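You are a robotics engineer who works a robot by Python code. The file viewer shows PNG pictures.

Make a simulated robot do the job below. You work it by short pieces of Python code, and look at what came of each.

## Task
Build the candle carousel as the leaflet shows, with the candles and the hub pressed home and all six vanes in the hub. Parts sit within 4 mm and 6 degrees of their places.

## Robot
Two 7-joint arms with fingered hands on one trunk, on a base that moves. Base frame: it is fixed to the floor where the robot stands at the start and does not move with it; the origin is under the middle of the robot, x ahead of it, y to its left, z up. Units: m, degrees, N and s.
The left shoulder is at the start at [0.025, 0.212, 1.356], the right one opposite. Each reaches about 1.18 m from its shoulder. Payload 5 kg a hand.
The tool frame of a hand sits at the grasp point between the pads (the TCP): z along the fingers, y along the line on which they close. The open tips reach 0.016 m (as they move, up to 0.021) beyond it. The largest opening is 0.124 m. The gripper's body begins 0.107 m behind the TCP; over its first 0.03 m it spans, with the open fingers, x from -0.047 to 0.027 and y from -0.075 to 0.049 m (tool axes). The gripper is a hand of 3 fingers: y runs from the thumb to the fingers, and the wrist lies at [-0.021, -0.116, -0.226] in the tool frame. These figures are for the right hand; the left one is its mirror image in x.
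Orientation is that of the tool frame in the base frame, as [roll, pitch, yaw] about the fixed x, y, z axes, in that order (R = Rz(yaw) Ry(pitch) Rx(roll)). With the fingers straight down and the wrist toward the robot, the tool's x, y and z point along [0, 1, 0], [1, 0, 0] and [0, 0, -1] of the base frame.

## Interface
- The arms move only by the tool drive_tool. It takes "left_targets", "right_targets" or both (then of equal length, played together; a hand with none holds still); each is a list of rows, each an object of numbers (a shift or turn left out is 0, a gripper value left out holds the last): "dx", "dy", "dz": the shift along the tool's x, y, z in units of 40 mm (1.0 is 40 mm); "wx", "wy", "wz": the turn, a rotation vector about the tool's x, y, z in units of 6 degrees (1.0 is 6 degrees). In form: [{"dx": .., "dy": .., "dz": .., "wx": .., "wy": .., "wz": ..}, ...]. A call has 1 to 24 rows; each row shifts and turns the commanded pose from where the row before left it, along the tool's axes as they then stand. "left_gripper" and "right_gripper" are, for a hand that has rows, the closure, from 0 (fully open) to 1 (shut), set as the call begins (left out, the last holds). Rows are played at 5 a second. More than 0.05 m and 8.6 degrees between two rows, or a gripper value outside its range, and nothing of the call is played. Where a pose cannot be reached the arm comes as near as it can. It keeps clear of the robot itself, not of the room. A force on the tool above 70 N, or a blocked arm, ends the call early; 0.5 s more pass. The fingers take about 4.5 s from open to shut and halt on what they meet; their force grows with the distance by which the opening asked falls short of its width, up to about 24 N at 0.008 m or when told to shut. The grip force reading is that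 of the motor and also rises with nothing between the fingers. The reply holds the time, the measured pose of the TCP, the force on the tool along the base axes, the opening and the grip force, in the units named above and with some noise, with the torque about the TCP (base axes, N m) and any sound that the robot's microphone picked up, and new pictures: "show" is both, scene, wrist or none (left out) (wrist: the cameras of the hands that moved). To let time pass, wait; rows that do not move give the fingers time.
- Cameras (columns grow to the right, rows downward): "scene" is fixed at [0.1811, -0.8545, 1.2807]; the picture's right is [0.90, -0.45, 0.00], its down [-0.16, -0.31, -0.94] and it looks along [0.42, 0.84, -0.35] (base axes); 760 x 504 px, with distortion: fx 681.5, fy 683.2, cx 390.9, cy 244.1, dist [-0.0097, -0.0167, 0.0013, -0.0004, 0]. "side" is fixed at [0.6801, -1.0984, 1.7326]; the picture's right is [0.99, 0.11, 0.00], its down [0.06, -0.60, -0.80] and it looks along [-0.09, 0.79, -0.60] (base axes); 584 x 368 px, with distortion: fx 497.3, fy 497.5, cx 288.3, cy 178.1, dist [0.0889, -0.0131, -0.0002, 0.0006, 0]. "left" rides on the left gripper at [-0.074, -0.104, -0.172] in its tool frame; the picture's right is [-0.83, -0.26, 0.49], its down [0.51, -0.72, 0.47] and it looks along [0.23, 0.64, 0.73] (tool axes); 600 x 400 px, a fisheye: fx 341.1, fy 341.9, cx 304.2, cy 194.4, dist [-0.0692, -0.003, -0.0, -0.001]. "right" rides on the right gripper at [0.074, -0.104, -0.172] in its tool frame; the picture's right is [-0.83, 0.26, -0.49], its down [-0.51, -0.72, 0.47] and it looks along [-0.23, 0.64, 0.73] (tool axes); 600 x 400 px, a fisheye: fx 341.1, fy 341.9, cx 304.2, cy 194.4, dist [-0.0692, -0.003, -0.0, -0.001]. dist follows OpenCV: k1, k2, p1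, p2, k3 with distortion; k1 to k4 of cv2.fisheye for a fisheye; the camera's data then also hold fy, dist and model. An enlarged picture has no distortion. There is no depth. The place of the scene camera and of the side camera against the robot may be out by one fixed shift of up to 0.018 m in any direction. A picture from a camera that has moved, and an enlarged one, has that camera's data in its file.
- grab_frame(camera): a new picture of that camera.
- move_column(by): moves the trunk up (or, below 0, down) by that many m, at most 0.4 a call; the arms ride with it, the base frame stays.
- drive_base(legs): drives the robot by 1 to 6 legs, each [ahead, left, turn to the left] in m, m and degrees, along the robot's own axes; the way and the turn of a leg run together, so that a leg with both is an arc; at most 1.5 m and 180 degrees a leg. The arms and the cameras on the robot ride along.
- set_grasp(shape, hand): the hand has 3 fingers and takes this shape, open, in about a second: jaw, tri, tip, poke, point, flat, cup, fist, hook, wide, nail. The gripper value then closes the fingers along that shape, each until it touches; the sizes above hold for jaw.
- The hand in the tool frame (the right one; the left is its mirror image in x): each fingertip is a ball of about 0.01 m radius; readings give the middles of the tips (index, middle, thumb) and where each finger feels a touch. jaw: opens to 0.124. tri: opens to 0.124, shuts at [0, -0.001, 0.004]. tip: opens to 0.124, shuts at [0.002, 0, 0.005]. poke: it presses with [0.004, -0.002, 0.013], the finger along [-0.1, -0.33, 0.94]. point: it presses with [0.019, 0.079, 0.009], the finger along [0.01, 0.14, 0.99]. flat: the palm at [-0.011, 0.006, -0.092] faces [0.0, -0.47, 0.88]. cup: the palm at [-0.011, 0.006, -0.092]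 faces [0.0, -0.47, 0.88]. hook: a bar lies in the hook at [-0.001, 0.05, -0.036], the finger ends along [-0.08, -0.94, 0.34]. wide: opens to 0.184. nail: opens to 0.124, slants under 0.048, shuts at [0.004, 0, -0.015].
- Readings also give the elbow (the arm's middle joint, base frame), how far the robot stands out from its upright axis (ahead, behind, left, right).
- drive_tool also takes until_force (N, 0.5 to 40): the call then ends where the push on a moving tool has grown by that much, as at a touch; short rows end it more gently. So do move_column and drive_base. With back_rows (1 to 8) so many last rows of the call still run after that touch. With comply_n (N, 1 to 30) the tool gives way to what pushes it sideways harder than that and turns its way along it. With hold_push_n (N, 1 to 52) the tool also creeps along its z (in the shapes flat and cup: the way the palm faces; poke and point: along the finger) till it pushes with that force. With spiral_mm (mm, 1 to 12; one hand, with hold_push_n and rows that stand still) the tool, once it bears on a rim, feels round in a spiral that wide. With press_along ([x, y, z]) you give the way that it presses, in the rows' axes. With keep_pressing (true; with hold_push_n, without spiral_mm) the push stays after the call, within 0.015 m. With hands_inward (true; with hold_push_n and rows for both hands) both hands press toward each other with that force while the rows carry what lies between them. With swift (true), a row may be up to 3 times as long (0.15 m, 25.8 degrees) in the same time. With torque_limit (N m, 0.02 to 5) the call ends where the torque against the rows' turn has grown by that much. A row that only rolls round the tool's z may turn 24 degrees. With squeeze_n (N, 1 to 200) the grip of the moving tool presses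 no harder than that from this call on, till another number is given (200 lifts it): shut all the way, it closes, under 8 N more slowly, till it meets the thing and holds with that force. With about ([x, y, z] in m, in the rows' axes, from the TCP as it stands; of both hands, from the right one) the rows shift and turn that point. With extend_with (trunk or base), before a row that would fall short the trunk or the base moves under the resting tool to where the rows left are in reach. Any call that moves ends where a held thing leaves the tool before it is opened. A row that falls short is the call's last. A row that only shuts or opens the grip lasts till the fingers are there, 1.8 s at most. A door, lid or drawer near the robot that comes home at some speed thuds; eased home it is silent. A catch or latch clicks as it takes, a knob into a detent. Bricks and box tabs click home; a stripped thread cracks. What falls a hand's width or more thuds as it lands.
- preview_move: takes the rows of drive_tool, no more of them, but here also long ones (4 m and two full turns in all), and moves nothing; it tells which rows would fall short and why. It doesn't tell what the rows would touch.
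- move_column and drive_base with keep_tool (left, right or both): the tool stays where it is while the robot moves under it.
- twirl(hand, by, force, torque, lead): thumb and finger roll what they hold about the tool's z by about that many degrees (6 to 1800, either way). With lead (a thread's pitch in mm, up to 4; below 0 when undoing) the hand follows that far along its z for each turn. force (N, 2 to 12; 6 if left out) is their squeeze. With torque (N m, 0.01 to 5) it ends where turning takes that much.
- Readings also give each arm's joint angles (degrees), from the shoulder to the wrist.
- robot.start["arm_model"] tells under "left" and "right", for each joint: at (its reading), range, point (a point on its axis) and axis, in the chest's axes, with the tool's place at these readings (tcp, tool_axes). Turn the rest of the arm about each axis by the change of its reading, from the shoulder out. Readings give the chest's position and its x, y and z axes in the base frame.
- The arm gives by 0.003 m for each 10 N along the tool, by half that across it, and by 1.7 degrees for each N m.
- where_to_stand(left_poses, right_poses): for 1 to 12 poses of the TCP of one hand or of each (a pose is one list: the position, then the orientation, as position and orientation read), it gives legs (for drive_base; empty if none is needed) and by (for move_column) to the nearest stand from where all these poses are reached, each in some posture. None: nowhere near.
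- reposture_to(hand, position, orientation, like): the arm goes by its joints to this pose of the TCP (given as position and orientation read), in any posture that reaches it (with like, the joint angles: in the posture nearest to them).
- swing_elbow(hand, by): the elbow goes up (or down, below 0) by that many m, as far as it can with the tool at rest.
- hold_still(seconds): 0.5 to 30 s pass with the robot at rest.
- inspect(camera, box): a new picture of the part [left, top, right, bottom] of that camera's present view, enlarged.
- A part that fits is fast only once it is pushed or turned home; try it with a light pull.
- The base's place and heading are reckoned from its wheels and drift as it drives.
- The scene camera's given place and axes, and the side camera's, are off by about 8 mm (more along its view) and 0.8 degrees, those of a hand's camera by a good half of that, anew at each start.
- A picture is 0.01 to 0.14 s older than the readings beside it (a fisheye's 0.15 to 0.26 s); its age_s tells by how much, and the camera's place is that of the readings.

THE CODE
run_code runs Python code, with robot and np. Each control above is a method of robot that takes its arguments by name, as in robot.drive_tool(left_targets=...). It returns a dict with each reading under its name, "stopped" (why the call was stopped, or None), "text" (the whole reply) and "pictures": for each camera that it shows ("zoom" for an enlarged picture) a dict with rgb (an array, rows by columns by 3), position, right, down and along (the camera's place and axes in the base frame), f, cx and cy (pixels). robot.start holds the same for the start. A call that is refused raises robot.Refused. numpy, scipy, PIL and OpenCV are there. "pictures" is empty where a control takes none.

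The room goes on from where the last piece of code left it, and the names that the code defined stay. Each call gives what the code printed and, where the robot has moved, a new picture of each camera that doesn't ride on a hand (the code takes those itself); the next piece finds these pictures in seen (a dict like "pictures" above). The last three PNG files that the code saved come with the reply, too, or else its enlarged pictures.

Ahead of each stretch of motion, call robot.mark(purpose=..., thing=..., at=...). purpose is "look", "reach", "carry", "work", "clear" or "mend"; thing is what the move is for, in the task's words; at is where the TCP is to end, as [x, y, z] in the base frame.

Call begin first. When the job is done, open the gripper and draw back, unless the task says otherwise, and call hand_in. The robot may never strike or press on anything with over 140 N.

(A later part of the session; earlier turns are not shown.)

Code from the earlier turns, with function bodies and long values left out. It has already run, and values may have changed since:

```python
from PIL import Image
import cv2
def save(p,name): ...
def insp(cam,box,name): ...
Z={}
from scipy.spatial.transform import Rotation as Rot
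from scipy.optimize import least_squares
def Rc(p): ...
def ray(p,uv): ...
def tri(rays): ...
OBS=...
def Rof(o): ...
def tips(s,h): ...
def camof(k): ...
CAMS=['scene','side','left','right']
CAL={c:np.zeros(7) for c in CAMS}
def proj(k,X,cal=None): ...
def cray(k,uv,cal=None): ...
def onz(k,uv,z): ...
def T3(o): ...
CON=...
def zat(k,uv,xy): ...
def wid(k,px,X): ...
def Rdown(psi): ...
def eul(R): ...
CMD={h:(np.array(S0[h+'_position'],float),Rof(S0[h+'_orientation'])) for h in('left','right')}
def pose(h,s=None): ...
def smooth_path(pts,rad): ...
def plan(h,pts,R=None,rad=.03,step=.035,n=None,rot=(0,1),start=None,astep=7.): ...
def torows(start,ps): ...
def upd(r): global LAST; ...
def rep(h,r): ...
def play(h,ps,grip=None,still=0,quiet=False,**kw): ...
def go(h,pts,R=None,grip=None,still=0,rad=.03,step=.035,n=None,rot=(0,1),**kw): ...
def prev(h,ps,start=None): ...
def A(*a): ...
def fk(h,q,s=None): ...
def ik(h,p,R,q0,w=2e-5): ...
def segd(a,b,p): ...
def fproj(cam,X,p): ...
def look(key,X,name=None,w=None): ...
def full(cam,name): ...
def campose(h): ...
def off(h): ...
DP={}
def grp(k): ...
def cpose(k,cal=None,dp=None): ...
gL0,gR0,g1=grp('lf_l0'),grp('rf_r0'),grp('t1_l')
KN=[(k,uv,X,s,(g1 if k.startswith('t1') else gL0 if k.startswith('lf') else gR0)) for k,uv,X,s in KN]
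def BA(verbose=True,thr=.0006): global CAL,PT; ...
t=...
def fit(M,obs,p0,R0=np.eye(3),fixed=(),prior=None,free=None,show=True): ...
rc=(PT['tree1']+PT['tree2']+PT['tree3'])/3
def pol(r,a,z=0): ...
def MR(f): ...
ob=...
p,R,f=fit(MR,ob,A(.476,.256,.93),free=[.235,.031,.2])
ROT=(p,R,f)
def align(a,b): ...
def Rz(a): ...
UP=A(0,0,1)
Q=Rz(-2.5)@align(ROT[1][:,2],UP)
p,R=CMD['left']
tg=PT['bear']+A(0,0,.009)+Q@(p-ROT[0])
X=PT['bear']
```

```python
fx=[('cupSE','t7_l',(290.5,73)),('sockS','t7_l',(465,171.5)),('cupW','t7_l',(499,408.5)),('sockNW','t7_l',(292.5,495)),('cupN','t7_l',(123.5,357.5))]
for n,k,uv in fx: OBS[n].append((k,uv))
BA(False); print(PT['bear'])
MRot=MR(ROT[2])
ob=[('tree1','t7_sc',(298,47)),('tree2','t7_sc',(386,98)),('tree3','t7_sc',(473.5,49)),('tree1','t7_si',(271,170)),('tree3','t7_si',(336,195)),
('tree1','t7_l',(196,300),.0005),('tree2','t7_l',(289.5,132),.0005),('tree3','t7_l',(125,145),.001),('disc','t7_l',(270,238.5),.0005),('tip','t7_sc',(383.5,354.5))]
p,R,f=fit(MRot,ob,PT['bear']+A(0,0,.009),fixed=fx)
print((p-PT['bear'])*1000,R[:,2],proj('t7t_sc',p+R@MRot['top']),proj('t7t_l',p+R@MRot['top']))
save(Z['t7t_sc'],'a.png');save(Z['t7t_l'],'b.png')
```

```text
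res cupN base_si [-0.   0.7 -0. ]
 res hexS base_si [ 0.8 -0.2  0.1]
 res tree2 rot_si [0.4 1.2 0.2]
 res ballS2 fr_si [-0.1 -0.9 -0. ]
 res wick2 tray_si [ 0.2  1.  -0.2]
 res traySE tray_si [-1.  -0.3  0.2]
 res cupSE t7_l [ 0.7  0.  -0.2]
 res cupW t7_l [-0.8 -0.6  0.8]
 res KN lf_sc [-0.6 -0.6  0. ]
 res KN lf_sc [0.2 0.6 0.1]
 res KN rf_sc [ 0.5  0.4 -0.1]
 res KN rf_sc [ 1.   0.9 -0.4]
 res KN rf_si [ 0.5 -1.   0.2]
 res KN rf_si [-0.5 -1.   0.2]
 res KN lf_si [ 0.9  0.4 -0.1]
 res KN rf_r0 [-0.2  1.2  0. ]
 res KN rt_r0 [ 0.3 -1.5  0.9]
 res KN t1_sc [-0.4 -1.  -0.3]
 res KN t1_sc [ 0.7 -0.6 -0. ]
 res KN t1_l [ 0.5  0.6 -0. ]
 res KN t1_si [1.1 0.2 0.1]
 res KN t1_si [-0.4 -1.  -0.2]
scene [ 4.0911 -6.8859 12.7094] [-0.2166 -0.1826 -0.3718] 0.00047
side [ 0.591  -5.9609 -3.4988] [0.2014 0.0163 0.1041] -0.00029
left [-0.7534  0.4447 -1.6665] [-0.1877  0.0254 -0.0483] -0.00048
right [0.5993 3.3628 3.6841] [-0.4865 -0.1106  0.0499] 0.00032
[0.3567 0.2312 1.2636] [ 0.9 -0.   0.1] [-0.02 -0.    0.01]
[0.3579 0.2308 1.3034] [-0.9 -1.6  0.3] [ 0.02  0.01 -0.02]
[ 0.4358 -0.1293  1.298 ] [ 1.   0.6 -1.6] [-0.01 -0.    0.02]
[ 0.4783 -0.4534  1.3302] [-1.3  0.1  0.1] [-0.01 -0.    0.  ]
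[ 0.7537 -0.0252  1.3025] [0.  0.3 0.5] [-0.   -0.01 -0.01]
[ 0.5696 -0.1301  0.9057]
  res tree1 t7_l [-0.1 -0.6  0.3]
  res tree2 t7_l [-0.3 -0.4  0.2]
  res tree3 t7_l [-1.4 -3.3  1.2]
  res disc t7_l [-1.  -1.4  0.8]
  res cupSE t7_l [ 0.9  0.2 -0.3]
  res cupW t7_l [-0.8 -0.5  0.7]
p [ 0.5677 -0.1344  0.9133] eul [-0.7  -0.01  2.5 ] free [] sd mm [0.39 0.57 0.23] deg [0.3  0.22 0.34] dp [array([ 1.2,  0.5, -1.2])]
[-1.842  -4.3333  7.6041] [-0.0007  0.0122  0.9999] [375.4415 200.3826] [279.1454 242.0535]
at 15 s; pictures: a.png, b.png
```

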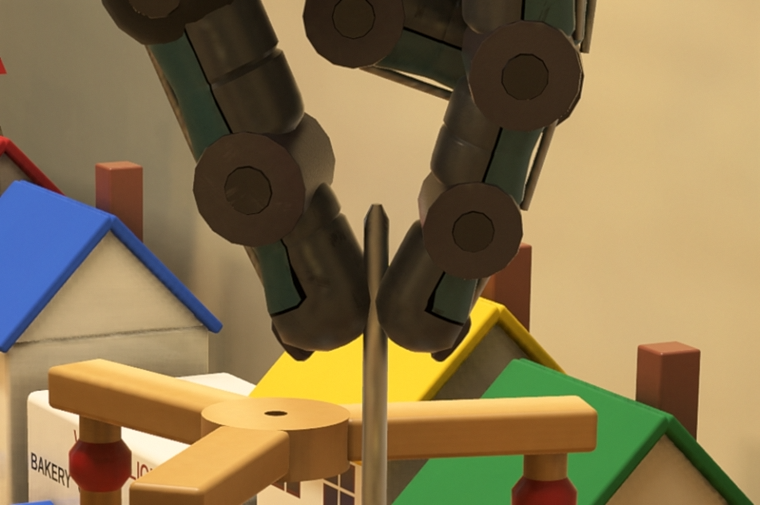

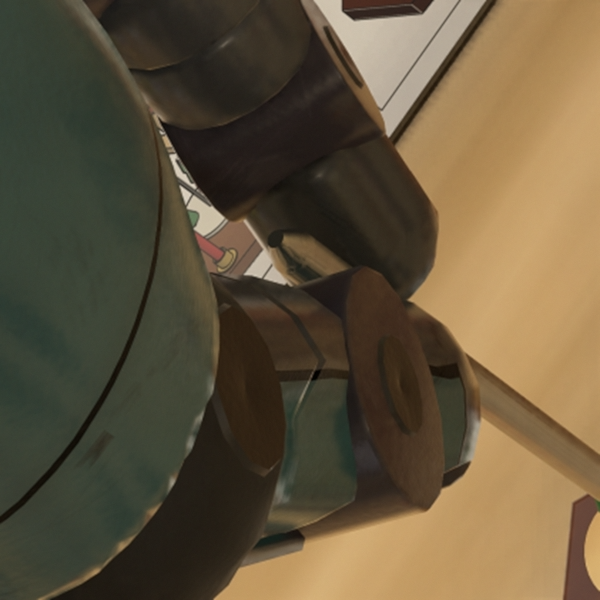

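```python
from scipy.ndimage import map_coordinates, gaussian_filter1d
def samp(k,X):
    uv=proj(k,X); im=Z[k]['rgb'].astype(float)
    return np.stack([map_coordinates(im[...,c],[uv[...,1]-.0,uv[...,0]-.0],order=1,mode='nearest') for c in range(3)],-1)
def circ(k,c,r,arc=(0,360),w=.002,fixr=False,it=2,draw=None):
    c=np.array(c,float); a=np.radians(np.linspace(*arc,90,endpoint=False)); u=np.stack([np.cos(a),np.sin(a),0*a],1)
    for _ in range(it):
        s=np.arange(-w,w,.00005); X=c+u[:,None]*(r+s)[None,:,None]; I=samp(k,X)
        g=np.linalg.norm(gaussian_filter1d(I,3,axis=1,order=1),axis=2); j=g.argmax(1); E=X[np.arange(len(a)),j]; wt=np.sqrt(np.minimum(1,g.max(1)/np.median(g.max(1))))
        s_=least_squares(lambda x:wt*(np.linalg.norm(E[:,:2]-x[:2],axis=1)-(r if fixr else x[2]))/.00015,[c[0],c[1],r],loss='cauchy',x_scale=.001)
        c[:2]=s_.x[:2]; r=r if fixr else s_.x[2]; w=max(w/2,.0008)
    return c,r,round(float(np.mean(np.abs(s_.fun)<2)),2)
def rect(k,c,half,name=None,n=700,marks=()):
    g=np.linspace(half,-half,n); X=np.stack(np.broadcast_arrays(c[0]+g[:,None],c[1]+g[None,:],c[2]),-1); im=samp(k,X).astype('uint8').copy()
    for m in marks:
        cv2.drawMarker(im,(int(round((half-(m[1]-c[1]))/(2*half)*(n-1))),int(round((half-(m[0]-c[0]))/(2*half)*(n-1)))),(0,255,255),cv2.MARKER_CROSS,12,1)
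    if name: Image.fromarray(im).save(name)
    return im
for n,rr in(('sockS',.013),('sockNW',.013),('cupSE',.011),('cupN',.011),('cupW',.011),('sockE',.013),('bear',.009)):
    for k in('t7_l','base_sc','base_l4'):
        if k=='t7_l' and n in('sockE','bear'): continue
        c,r_,q=circ(k,PT[n],rr,w=.0015); print(n,k,((c-PT[n])*1000).round(2),round(r_*1000,2),q)
zc=p[2]+MRot['disc'][2]
for dz in(-.001,0,.001):
  for k,arc in(('t7_l',(20,340)),('t7_sc',(150,340))):
    c,r_,q=circ(k,A(p[0],p[1],zc+dz),.05,arc,w=.004,it=3);print(dz,k,((c-PT['bear'])*1000).round(2),round(r_*1000,2),q)
ob+=[('top','t7t_sc',(376.5,205.5)),('top','t7t_l',(276,238.5))]
p,R,f=fit(MRot,ob,p,fixed=fx);print((p-PT['bear'])*1000,R[:,2])
```

```text
sockS t7_l [ 0.72 -0.29  0.  ] 13.03 1.0
sockS base_sc [-0.09 -0.03  0.  ] 13.05 1.0
sockS base_l4 [ 0.5  -0.25  0.  ] 13.07 1.0
sockNW t7_l [ 0.84 -0.14  0.  ] 13.02 0.98
sockNW base_sc [0.23 0.63 0.  ] 13.04 1.0
sockNW base_l4 [0.55 0.1  0.  ] 13.09 1.0
cupSE t7_l [ 0.84 -0.11  0.  ] 11.04 0.93
cupSE base_sc [0.07 0.26 0.  ] 11.04 0.99
cupSE base_l4 [0.68 0.03 0.  ] 11.0 0.94
cupN t7_l [ 0.63 -0.35  0.  ] 11.02 0.93
cupN base_sc [-0.07  0.1   0.  ] 11.02 0.91
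cupN base_l4 [0.36 0.22 0.  ] 11.03 1.0
cupW t7_l [-0.35 -0.13  0.  ] 9.93 0.81
cupW base_sc [ 0.12 -0.13  0.  ] 11.06 0.97
cupW base_l4 [ 0.6  -0.17  0.  ] 11.03 1.0
sockE base_sc [0.25 0.2  0.  ] 13.03 1.0
sockE base_l4 [0.77 0.19 0.  ] 13.08 0.99
bear base_sc [-0.46 -0.49  0.  ] 9.04 1.0
bear base_l4 [0.15 0.17 0.  ] 9.05 1.0
-0.001 t7_l [-3.78 -3.61 37.41] 50.53 0.78
-0.001 t7_sc [ 0.93  1.87 37.41] 50.61 0.9
0 t7_l [-4.14 -3.6  38.41] 50.39 0.78
0 t7_sc [-0.19 -0.25 38.41] 50.46 0.9
0.001 t7_l [-4.51 -3.58 39.41] 50.25 0.78
0.001 t7_sc [-1.3  -2.34 39.41] 50.32 0.9
  res tree1 t7_sc [-0.1  0.5  0. ]
  res tree1 t7_si [0.4 0.3 0. ]
  res tree1 t7_l [-0.2 -0.6  0.3]
  res tree2 t7_l [-0.4 -0.4  0.2]
  res tree3 t7_l [-1.6 -3.2  1.2]
  res disc t7_l [-1.2 -1.2  0.8]
  res top t7t_sc [ 0.  -0.8 -0.2]
  res cupSE t7_l [ 0.9  0.1 -0.3]
  res cupW t7_l [-0.7 -0.5  0.6]
p [ 0.5677 -0.1341  0.9131] eul [-0.61  0.05  2.57] free [] sd mm [0.31 0.48 0.21] deg [0.14 0.12 0.33] dp [array([ 1.3,  0.5, -1.6])]
[-1.8465 -4.0372  7.4168] [0.0004 0.0107 0.9999]
at 15 s; pictures: none, as the robot has not moved
```

```python
def samp(k,X):
    uv=proj(k,X); im=Z[k]['rgb'].astype(float)
    return np.stack([map_coordinates(im[...,c],[uv[...,1]-.5,uv[...,0]-.5],order=1,mode='nearest') for c in range(3)],-1)
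def discmeas(kl,ks):
    d=np.mean([circ(kl,PT[n],rr,w=.003,it=3)[0]-PT[n] for n,rr in(('sockS',.013),('sockNW',.013))],0); print('sock off',d*1000)
    for dz in(0,.001,.002):
      for k,arc in((kl,(20,340)),(ks,(150,340))):
        c,r_,q=circ(k,A(.5677,-.134,zc+dz),.05,arc,w=.004,it=3);print(dz,k,((c-PT['bear']-(d if k==kl else 0))*1000).round(2),round(r_*1000,2),q)
r=robot.hold_still(seconds=1.5);upd(r);rep('left',r)
X=PT['bear']
look('t8_sc',X+A(0,0,.04),'a.png',190); look('t8_l',X+A(0,0,.04),'b.png',150)
discmeas('t8_l','t8_sc')
```

```text
t=16.7 stop=None pos=[ 0.5705 -0.1302  1.1303] err=[ 0.4668 -0.4387 -1.6009] ori=[177.0, 0.8, 57.3] F=[0.6, 0.3, -0.9] M=[0.03, -0.01, -0.04] gap=0.0031 gf=9.5
   tips=[[-0.003, 0.0085, 0.0054], [0.0127, -0.0018, -0.071], [0.0001, -0.0112, 0.0031]] q=[64.9, 15.4, -51.6, 120.9, 36.1, -98.8, 39.6] {'left_mean force': [0.1, 0.02, -0.6], 'left_touch': [[-0.0016, 0.0015, 0.004], None, [-0.002, -0.0024, 0.0045]], 'right_mean force': [0.15, -0.11, 0.05]}
t8_sc full px [409. 268.] pred [383.  255.5]
t8_l full px [384. 321.] pred [249.2 239. ]
sock off [-0.1409 -0.7534  0.    ]
0 t8_l [-1.54 -2.63 38.41] 50.61 0.61
0 t8_sc [ 2.46  2.75 38.41] 53.16 0.78
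0.001 t8_l [-1.92 -2.61 39.41] 50.47 0.63
0.001 t8_sc [-2.15 -0.96 39.41] 49.5 0.89
0.002 t8_l [-1.71 -2.6  40.41] 50.01 0.8
0.002 t8_sc [-3.26 -3.06 40.41] 49.36 0.9
at 17 s; pictures: scene, side, a.png, b.png
```

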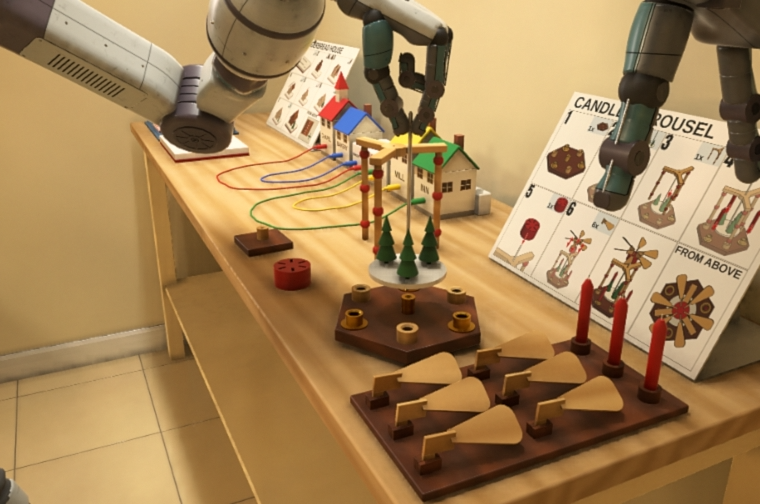

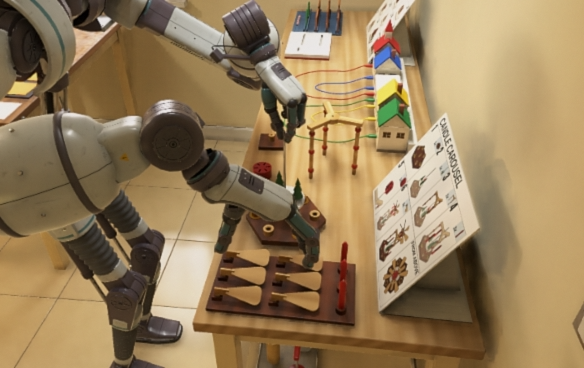

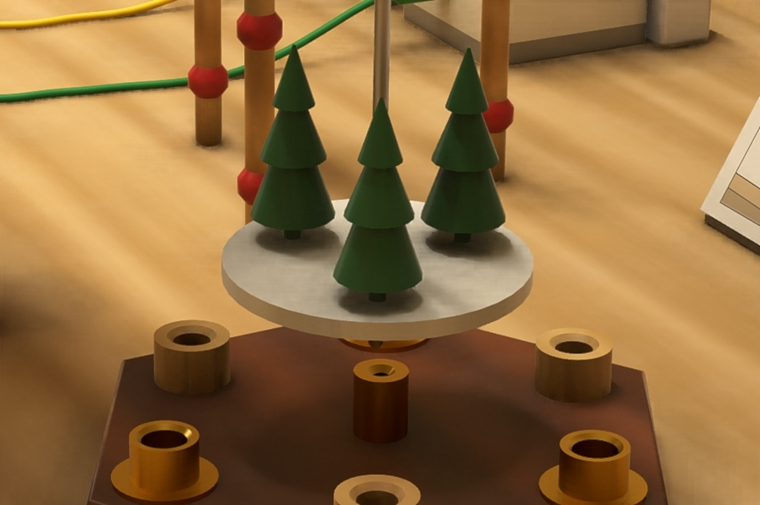

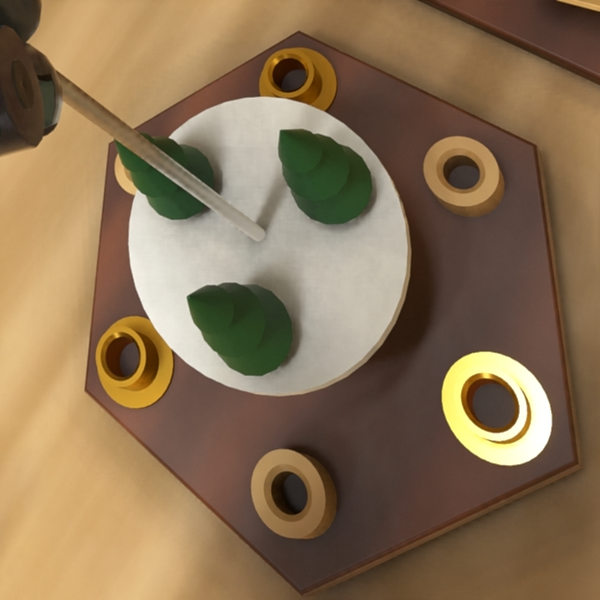

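```python
def line(h,d,n,start=None):
    p,R=start or CMD[h]; return [(p+np.array(d)*(i+1)/n,R) for i in range(n)]
ps=line('left',A(.0022,.0029,-.005),4); ps+=line('left',A(0,0,-.016),6,ps[-1]); ps+=line('left',A(0,0,-.012),8,ps[-1])
z0=CMD['left'][0].copy()
r=play('left',ps,until_force=2.5); print(z0)
look('t9_sc',X+A(0,0,.04),'a.png',190); look('t9_l',X+A(0,0,.02),'b.png',170);look('t9t_sc',X+A(0,0,.21),'c.png')
```

```text
t=21.1 stop=stopped in row 18 (left hand): the force on the tool changed by as much as was asked; the commanded pose now lies on the row's line, as far along as the tool got pos=[ 0.5743 -0.1278  1.0989] err=[ 2.0668 -0.9387 -0.0009] ori=[177.0, 0.8, 57.3] F=[-0.1, 0.3, 0.5] M=[-0.04, -0.02, -0.01] gap=0.0031 gf=9.8
   tips=[[-0.003, 0.0085, 0.0054], [0.0127, -0.0018, -0.071], [0.0001, -0.0112, 0.0031]] q=[62.5, 16.6, -52.7, 120.4, 34.1, -95.8, 38.8] {'left_touch': [[-0.0021, 0.0037, 0.0038], None, [-0.0014, -0.002, 0.0046]], "left joints allow a turn about the tool's z of": [220.0, -110.0], 'stopped in row 18 (left hand)': "the force on the tool changed by as much as was asked; the commanded pose now lies on the row's line, as far along as the tool got"}
[ 0.57   -0.1298  1.1319]
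t9_sc full px [409. 268.] pred [383.  255.5]
t9_l full px [386. 318.] pred [246.  241.2]
t9t_sc full px [411. 136.] pred [384.8 256.6]
at 21 s; pictures: scene, side, a.png, b.png, c.png
```

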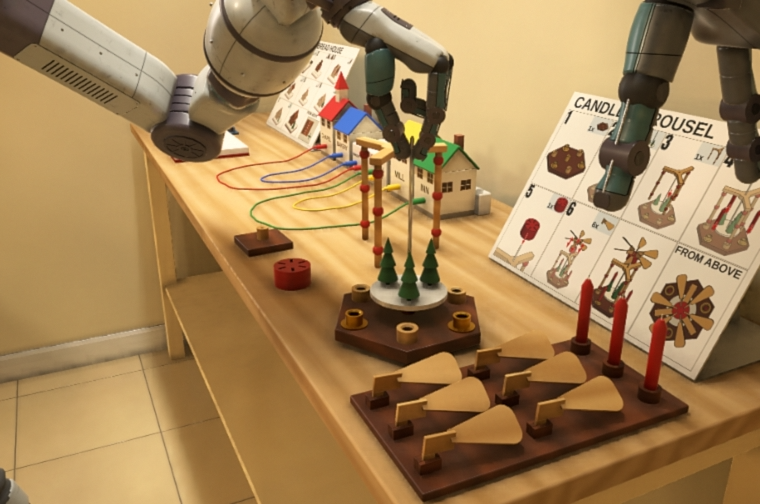

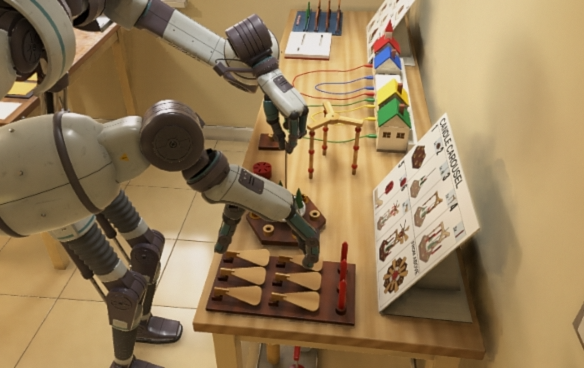

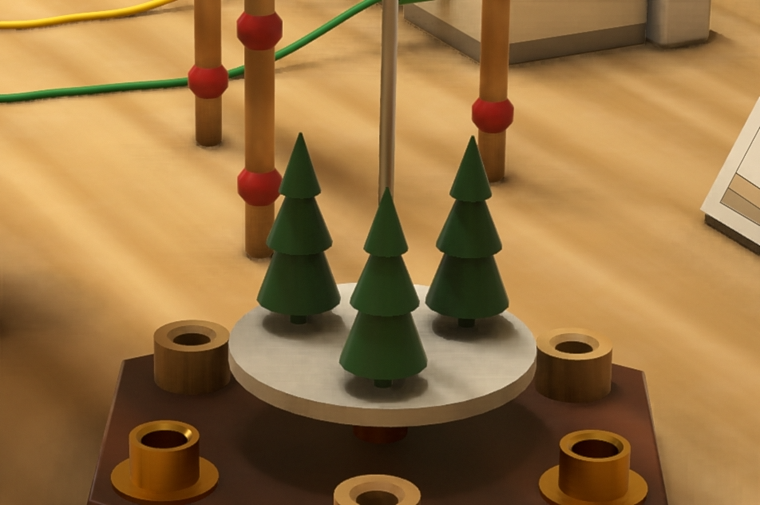

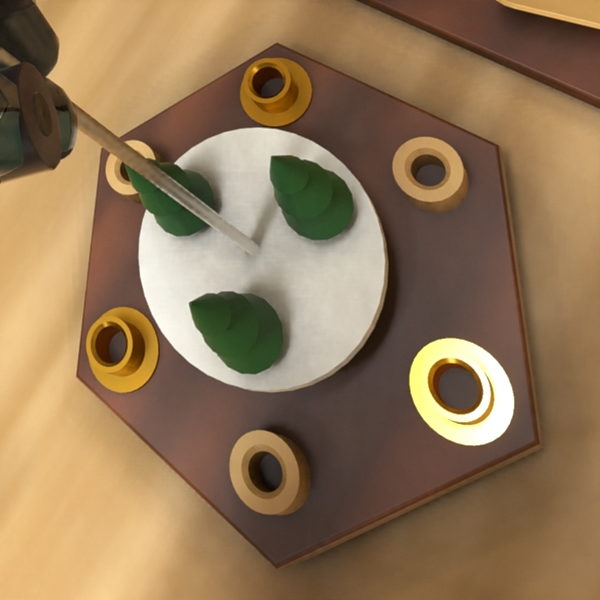

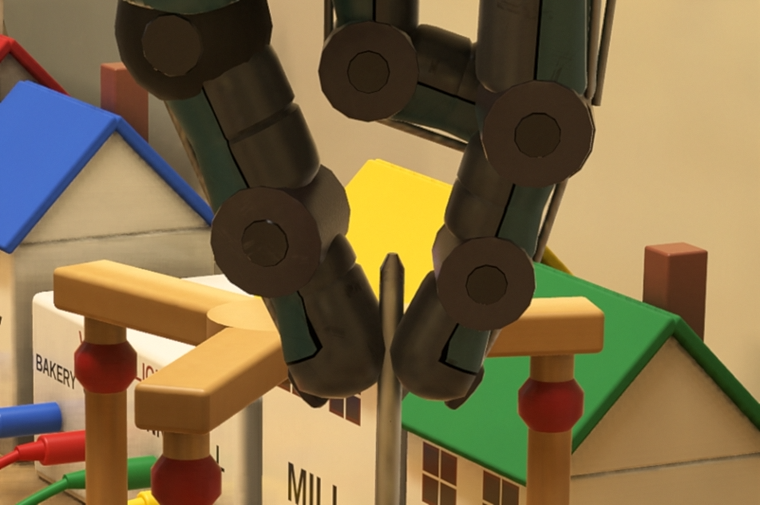

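```python
CMD['left']=(A(.5722,-.1269,1.1003),CMD['left'][1])
fc=(PT['ballS1']+PT['ballE1']+PT['ballN1'])/3; fc[2]=PT['frhole'][2]
fa=np.mean([np.degrees(np.arctan2(*(PT['ball%s1'%n]-fc)[1::-1]))-d for n,d in(('E',0),('N',120),('S',-120))]);print(fc,fa)
gp=fc+pol(.041,fa+120,-.0015)
robot.mark(purpose='clear',thing='shaft with the tree plate',at=[.572,-.127,1.15])
r=play('left',[],grip=.8,still=3)
robot.mark(purpose='reach',thing='frame',at=gp.tolist())
p=CMD['left'][0]
r=go('left',[p+A(0,0,.06),gp+A(0,0,.085),gp+A(0,0,.04)],Rdown(fa+30),rad=[.022,.04],rot=(.12,.95))
r=robot.set_grasp(shape='jaw',hand='left');upd(r);rep('left',r)
look('t10_l',fc+A(0,0,-.03),'a.png',200);look('t10_sc',X+A(0,0,.12),'b.png',320);look('t10_si',X+A(0,0,.16),'c.png');look('t10t_sc',X+A(0,0,.2));look('t10b_l',X+A(0,0,.1),None,140)
```

```text
[0.6735 0.124  1.0433] -15.102408315332449
t=23.2 stop=None pos=[ 0.5743 -0.1278  1.0986] err=[ 2.1 -0.9 -1.7] ori=[177.0, 0.8, 57.3] F=[0.1, 0.3, -0.9] M=[0.01, 0.0, 0.01] gap=0.0272 gf=0.0
   tips=[[-0.0025, 0.0221, 0.0053], [0.0125, -0.0036, -0.0574], [0.0001, -0.0227, 0.0033]] q=[62.4, 16.7, -52.7, 120.4, 34.1, -95.8, 38.8] {'left_mean force': [0.14, -0.07, 0.31], 'right_mean force': [-0.1, 0.2, 0.17], "left joints allow a turn about the tool's z of": [220.0, -110.0]}
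t=26.6 stop=None pos=[0.6638 0.1633 1.0826] err=[ 0.8674 -0.287   0.8073] ori=[-179.9, 0.0, 104.8] F=[0.0, 0.8, 0.6] M=[0.04, 0.01, 0.0] gap=0.0272 gf=0.0
   tips=[[-0.0025, 0.0221, 0.0053], [0.0125, -0.0036, -0.0574], [0.0001, -0.0227, 0.0033]] q=[58.5, 36.9, -41.9, 119.3, 28.4, -105.7, 60.9] {"left joints allow a turn about the tool's z of": [240.0, -90.0]}
t=27.5 stop=None pos=[0.664  0.1631 1.0826] err=[ 1.0674 -0.487   0.8073] ori=[-179.9, 0.0, 104.8] F=[-0.8, 0.9, 1.2] M=[0.0, 0.0, -0.05] gap=0.1184 gf=0.1
   tips=[[-0.0085, 0.0689, 0.0047], [0.0162, 0.0636, 0.0051], [0.0, -0.0705, 0.0034]] q=[58.5, 36.9, -41.9, 119.3, 28.4, -105.7, 60.9] {}
t10_l full px [388. 265.] pred [246.4 251. ]
t10_sc full px [410. 208.] pred [381.5 253. ]
t10_si full px [285. 159.] pred [297.9 188. ]
t10t_sc full px [411. 144.] pred [384.  255.1]
t10b_l full px [669. 279.] pred [1309.2  426.3]
at 28 s; pictures: scene, side, a.png, b.png, c.png
```

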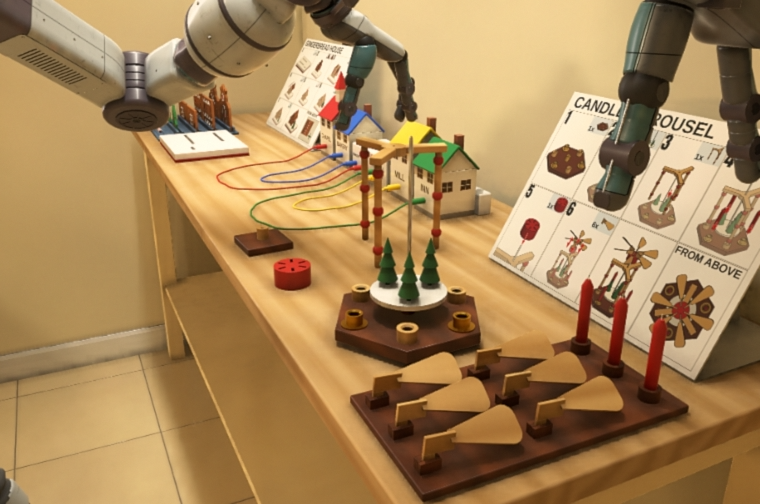

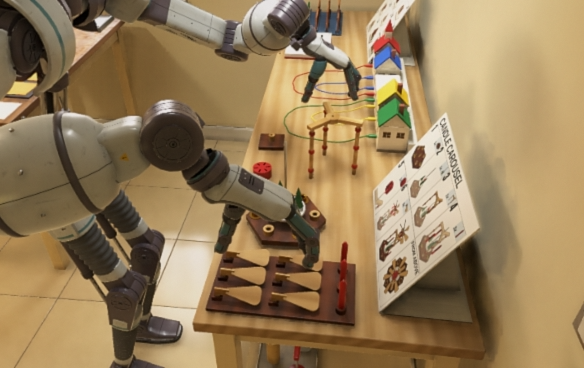

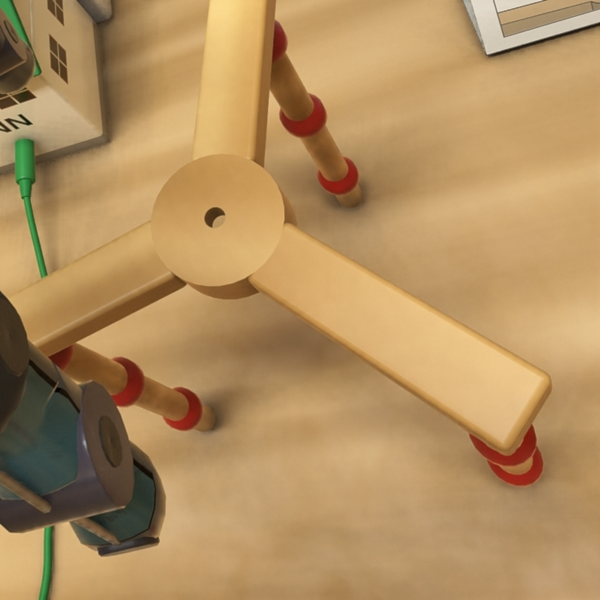

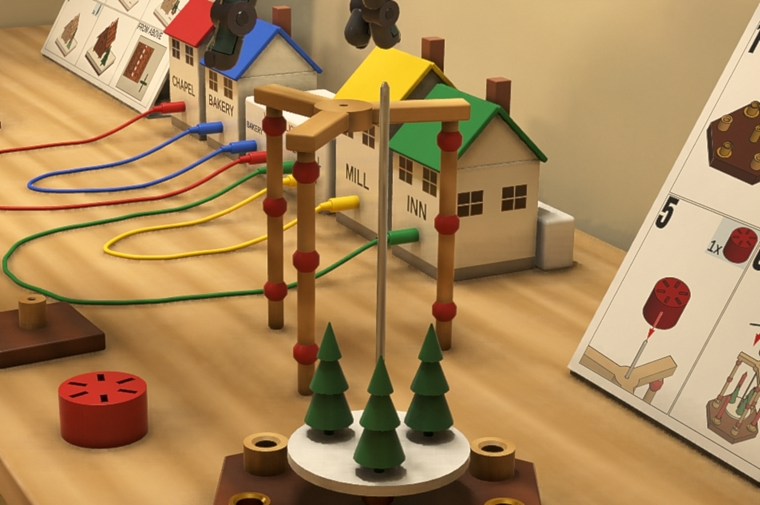

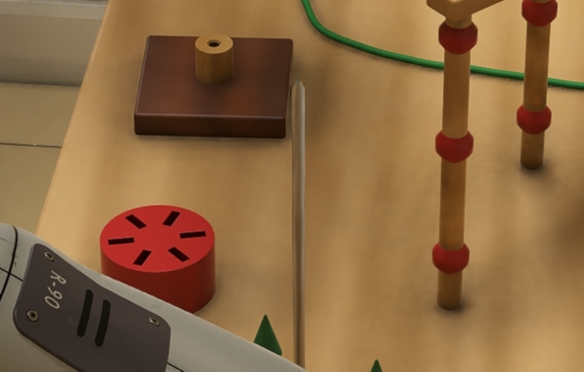

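```python
def locate(fx,h=None):
    g=grp(fx[0][1])
    def res(x):
        r=[x[:3]/.001,x[3:]/.0008]
        for n,k,uv in fx:
            c,RR,f=cpose(k,None,{g:x}); q=((PT[n] if isinstance(n,str) else n)-c)@RR; d=A((uv[0]-Z[k]['cx'])/f,(uv[1]-Z[k]['cy'])/f,1); d/=np.linalg.norm(d); r.append((q-d*(q@d))/.0003)
        return np.concatenate(r)
    s=least_squares(res,np.zeros(6),x_scale=.001,loss='soft_l1'); DP[g]=s.x; h=camof(fx[0][1]); P=campose(h)[0]+s.x[:3]
    print('dp',(s.x[:3]*1000).round(1),'res',(np.linalg.norm(s.fun[6:].reshape(-1,3),axis=1)*.3).round(1),'true-cmd',((P-CMD[h][0])*1000).round(1)); return P-CMD[h][0]
fx=[('frhole','t10_l',(215,217.5)),('ballE1','t10_l',(338,175.5)),('ballE2','t10_l',(302.5,115)),('ballN1','t10_l',(182,409)),('ballN2','t10_l',(118,381))]
o=locate(fx)
for n,k,uv in fx: OBS[n].append((k,uv))
print(circ('t10_l',PT['frhole'],.0195),circ('t10_l',PT['frhole'],.003,w=.001))
print(np.linalg.norm(onz('t10_l',(200,100),1.0425)-onz('t10_l',(268,104),1.0425)))
print(T3([('t10_sc',(385,81.5)),('t10_si',(299,81.5))]))
save(Z['t10t_sc'],'a.png');save(Z['t10b_l'],'b.png')
```

```text
dp [-0.4  0.1 -0.3] res [0.2 0.2 0.2 0.3 1.1] true-cmd [ 0.4 -0.6  0.4]
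(array([0.6734, 0.1239, 1.0433]), np.float64(0.019951148068858816), 0.99) (array([0.6734, 0.1239, 1.0433]), np.float64(0.0031090062745238022), 1.0)
0.02203406317867771
(array([ 0.5702, -0.1303,  1.116 ]), [0.3, 0.3])
at 28 s; pictures: a.png, b.png
```

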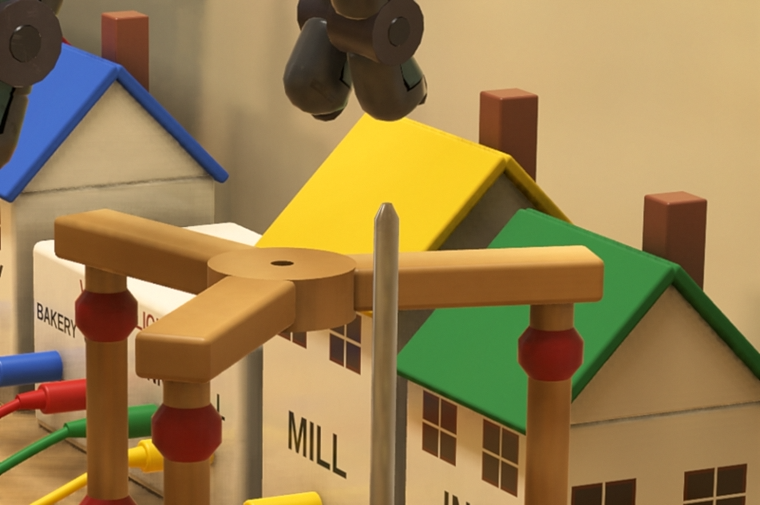

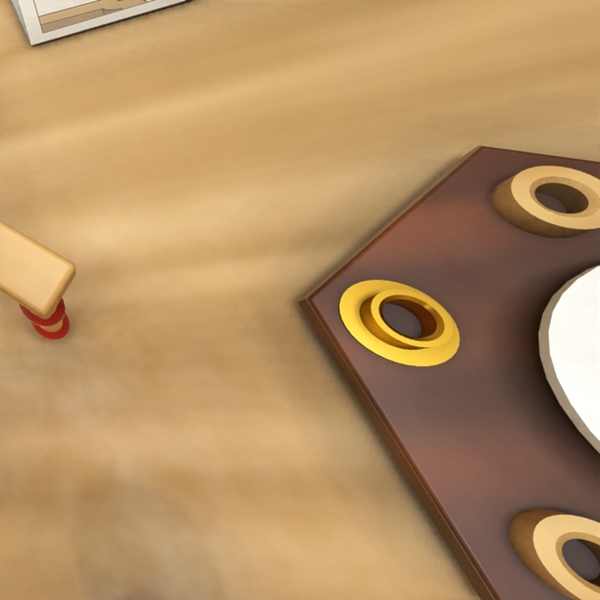

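```python
gp=fc+pol(.041,fa+120,0);gp[2]=1.041
r=go('left',[gp-o],grip=.75,n=14,still=3)
look('t11_sc',gp,'a.png');look('t11_l',gp,'b.png',150);look('t11_si',gp,'c.png')
```

```text
t=32.9 stop=None pos=[0.6641 0.1639 1.0413] err=[ 1.5489 -0.2725  0.6761] ori=[-179.9, 0.0, 104.8] F=[0.0, 0.0, -0.1] M=[0.0, 0.01, 0.02] gap=0.0322 gf=0.0
   tips=[[-0.0075, 0.0245, 0.0043], [0.0159, 0.0264, 0.005], [-0.0004, -0.0277, 0.0027]] q=[55.0, 37.4, -42.9, 118.5, 25.7, -102.0, 61.3] {'left_mean force': [-0.05, 0.14, 0.34], 'right_mean force': [-0.2, 0.23, 0.18], "left joints allow a turn about the tool's z of": [240.0, -20.0]}
t11_sc full px [377. 143.] pred [381.9 255.5]
t11_l full px [301. 261.] pred [304.2 278.3]
t11_si full px [329. 110.] pred [297.6 186.2]
at 33 s; pictures: scene, side, a.png, b.png, c.png
```

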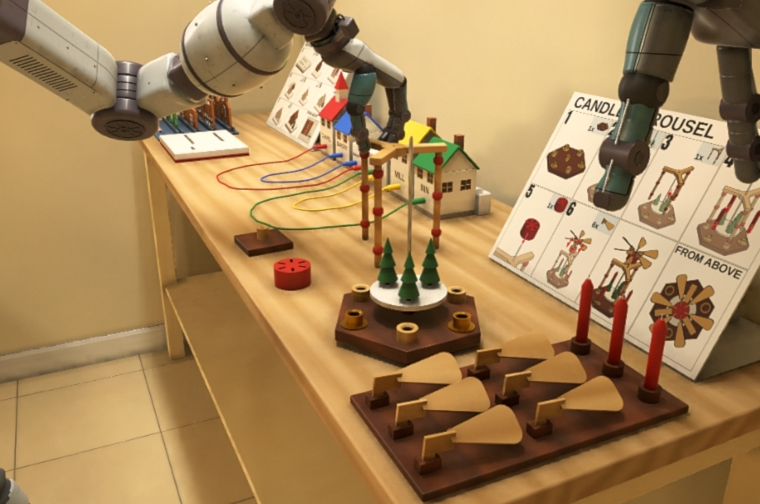

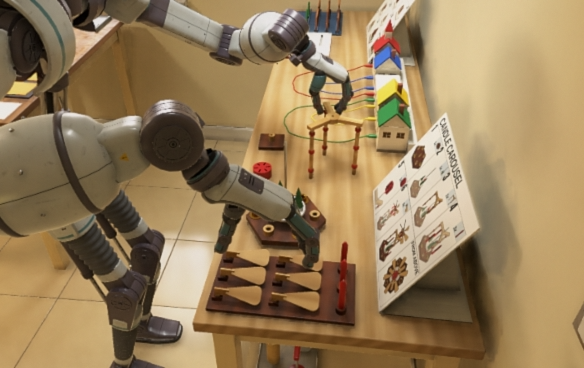

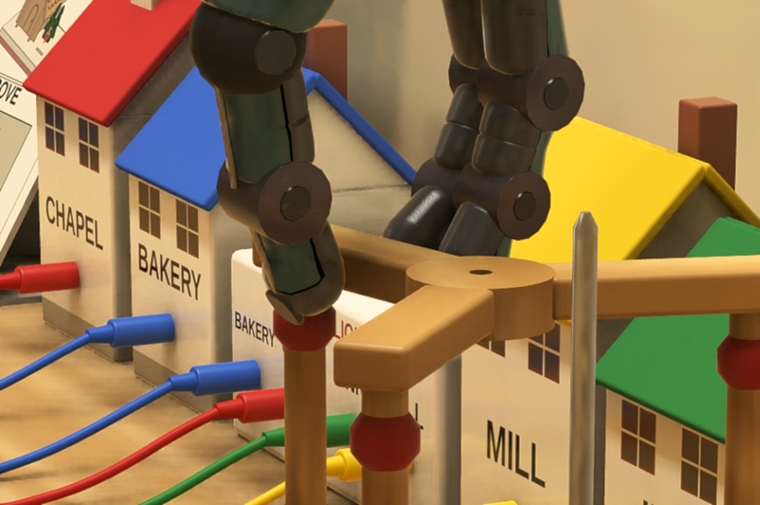

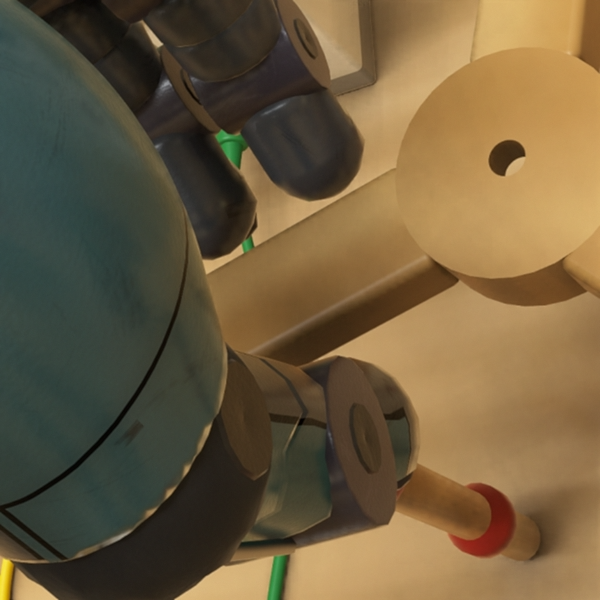

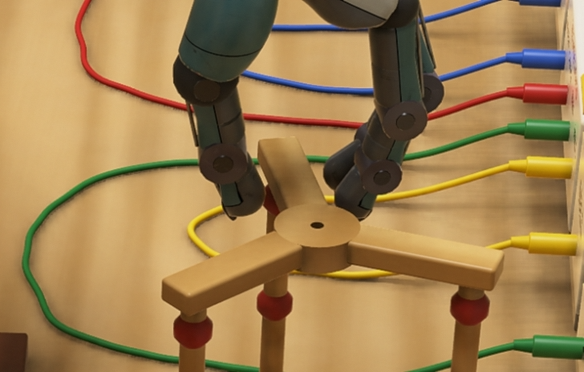

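```python
r=play('left',[],grip=1,still=3,squeeze_n=18)
look('t12_sc',fc+A(0,0,-.08),'a.png',215);look('t12_l',fc+A(0,0,-.02),'b.png',200)
bc=(PT['sockE']+PT['sockS']+PT['sockNW'])/3
ba=np.mean([np.degrees(np.arctan2(*(PT[n]-bc)[1::-1]))-d for n,d in(('sockE',0),('sockNW',120),('sockS',-120))]);print(bc,ba)
p,R=CMD['left'];Q=Rz(ba-fa)
tg=A(.5701,-.1301,fc[2])+Q@(p-fc)
ps=plan('left',[p+A(0,0,.07),tg+A(-.012,.10,.15),tg+A(0,0,.145),tg+A(0,0,.10)],Q@R,rad=[.04,.06,.025],step=.028,rot=(.12,.7))
print(len(ps));prev('left',ps[:23]+[(tg+A(0,0,.02),Q@R)])
for n in('ballS1','ballE1','ballN1','frhole'):print(n,proj('t12_sc',PT[n]),proj('t12_l',PT[n]))
for q,QQ in ps:
    L=[q+QQ@R.T@(PT['ball%s1'%n]-A(0,0,.0285)-p) for n in 'SEN']; print(q,[round(np.linalg.norm((l-bc)[:2]),3) for l in L],round(L[0][2],3))
```

```text
t=34.7 stop=None pos=[0.6641 0.1639 1.0412] err=[ 1.5489 -0.2725  0.5761] ori=[-180.0, -0.1, 104.8] F=[-0.3, -0.4, 0.3] M=[0.04, 0.0, 0.05] gap=0.0169 gf=18.2
   tips=[[-0.009, 0.0143, 0.0048], [0.0151, 0.0163, 0.0049], [-0.0014, -0.0195, 0.0031]] q=[55.0, 37.4, -42.9, 118.5, 25.7, -102.0, 61.3] {'left_mean force': [0.22, 0.13, 0.3], 'left_touch': [[-0.009, 0.0079, 0.0047], [0.0153, 0.0076, 0.0049], [-0.0014, -0.0118, 0.0033]], 'right_mean force': [-0.13, 0.16, 0.02], "left joints allow a turn about the tool's z of": [240.0, -20.0]}
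t12_sc full px [393. 194.] pred [383.1 253.3]
t12_l full px [367. 240.] pred [264.4 272.5]
[ 0.5693 -0.1303  0.8994] 1.6016029967928065
18
every row is in reach
left fingertips at the last pose, as now bent (base frame): [[0.567, -0.095, 1.056], [0.555, -0.074, 1.056], [0.533, -0.106, 1.058]]
ballS1 [328.5466 453.1886] [607.6389 548.1943]
ballE1 [534.5532 390.2595] [401.4498 218.1999]
ballN1 [283.0426 360.741 ] [215.5521 492.7365]
frhole [384.0227  84.2689] [233.6591 241.2116]
[0.6626 0.1642 1.0452] [np.float64(0.208), np.float64(0.294), np.float64(0.338)] 0.867
[0.6626 0.1642 1.0588] [np.float64(0.208), np.float64(0.294), np.float64(0.338)] 0.88
[0.6621 0.1636 1.0815] [np.float64(0.207), np.float64(0.293), np.float64(0.337)] 0.903
[0.6557 0.1556 1.1065] [np.float64(0.197), np.float64(0.285), np.float64(0.327)] 0.928
[0.6425 0.139  1.1231] [np.float64(0.178), np.float64(0.267), np.float64(0.307)] 0.945
[0.6267 0.1192 1.1333] [np.float64(0.155), np.float64(0.245), np.float64(0.285)] 0.955
[0.6109 0.0993 1.1433] [np.float64(0.132), np.float64(0.224), np.float64(0.262)] 0.965
[0.5951 0.0794 1.1533] [np.float64(0.111), np.float64(0.202), np.float64(0.241)] 0.975
[0.5793 0.0596 1.1633] [np.float64(0.091), np.float64(0.18), np.float64(0.22)] 0.985
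[0.5638 0.0394 1.1731] [np.float64(0.074), np.float64(0.158), np.float64(0.2)] 0.995
[0.5512 0.0167 1.1813] [np.float64(0.058), np.float64(0.135), np.float64(0.179)] 1.003
[ 0.5432 -0.0087  1.1866] [np.float64(0.045), np.float64(0.113), np.float64(0.156)] 1.008
[ 0.5414 -0.0358  1.1884] [np.float64(0.042), np.float64(0.092), np.float64(0.131)] 1.01
[ 0.5443 -0.0629  1.1872] [np.float64(0.051), np.float64(0.08), np.float64(0.105)] 1.009
[ 0.5473 -0.0883  1.1799] [np.float64(0.069), np.float64(0.076), np.float64(0.081)] 1.001
[ 0.5481 -0.0947  1.1588] [np.float64(0.074), np.float64(0.076), np.float64(0.075)] 0.98
[ 0.5481 -0.0947  1.1452] [np.float64(0.074), np.float64(0.076), np.float64(0.075)] 0.967
[ 0.5481 -0.0947  1.1406] [np.float64(0.074), np.float64(0.076), np.float64(0.075)] 0.962
at 35 s; pictures: scene, side, a.png, b.png
```

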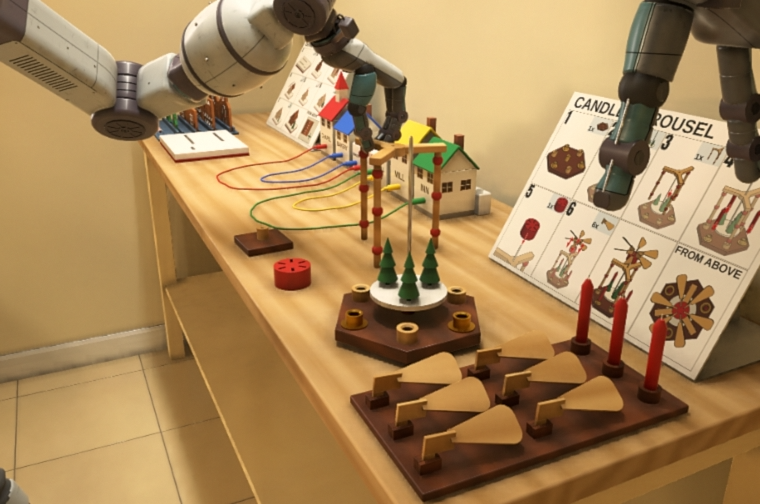

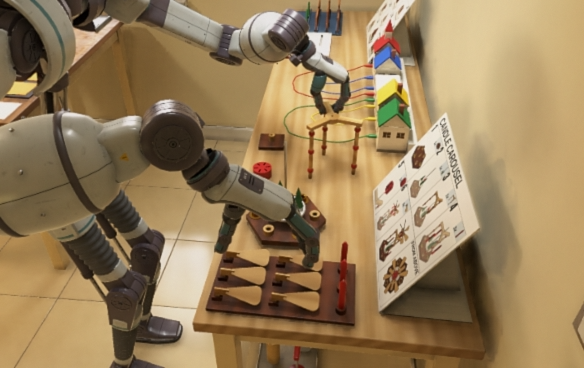

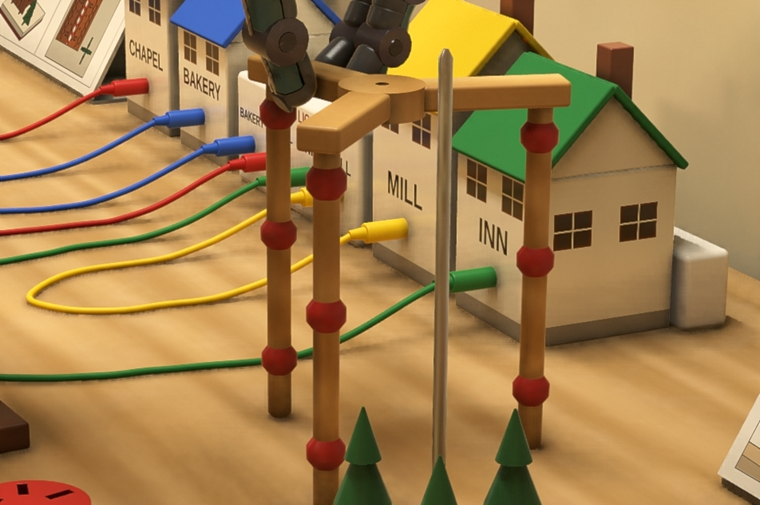

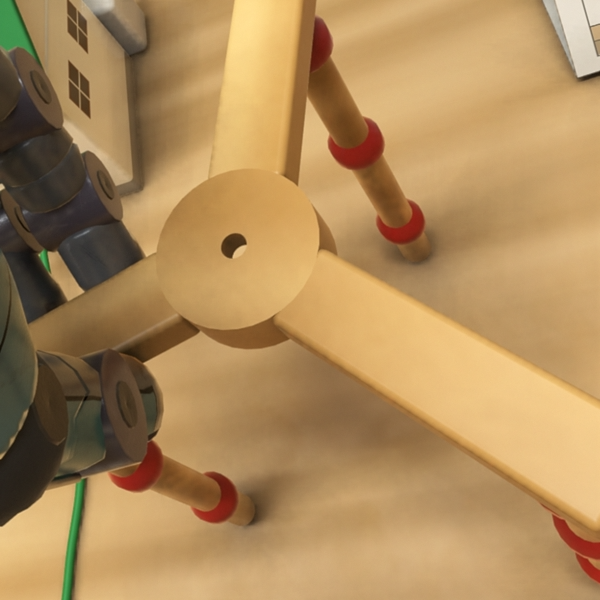

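```python
robot.mark(purpose='carry',thing='frame',at=(tg+A(0,0,.022)).tolist())
r=play('left',ps,still=3)
top=A(.5701,-.1302,1.116)
look('t13_sc',top+A(0,0,.01),'a.png',150);look('t13b_sc',bc+A(0,0,.06),'b.png',200);look('t13_l',top+A(0,0,-.01),'c.png',220);look('t13_si',top+A(0,0,-.04),None,130)
```

```text
t=39.1 stop=None pos=[ 0.5495 -0.0954  1.1416] err=[ 1.4181 -0.6714  0.9761] ori=[180.0, -0.1, 121.8] F=[-0.4, 0.5, -0.6] M=[0.0, 0.0, 0.01] gap=0.0156 gf=18.0
   tips=[[-0.009, 0.0143, 0.0048], [0.0154, 0.0156, 0.0039], [-0.0014, -0.0195, 0.0031]] q=[119.9, 13.0, -105.3, 117.0, 73.8, -98.3, 133.9] {'left_mean force': [-0.21, -0.43, -0.81], 'left_touch': [[-0.0082, 0.008, 0.006], [0.0144, 0.0084, 0.0044], [-0.0007, -0.012, 0.0029]], 'right_mean force': [0.1, 0.08, 0.08], "left joints allow a turn about the tool's z of": [290.0, -50.0]}
t13_sc full px [411. 128.] pred [381.7 255.5]
t13b_sc full px [409. 258.] pred [382.9 254.1]
t13_l full px [376. 252.] pred [253.3 261.3]
t13_si full px [286. 155.] pred [294.9 187. ]
at 39 s; pictures: scene, side, a.png, b.png, c.png
```

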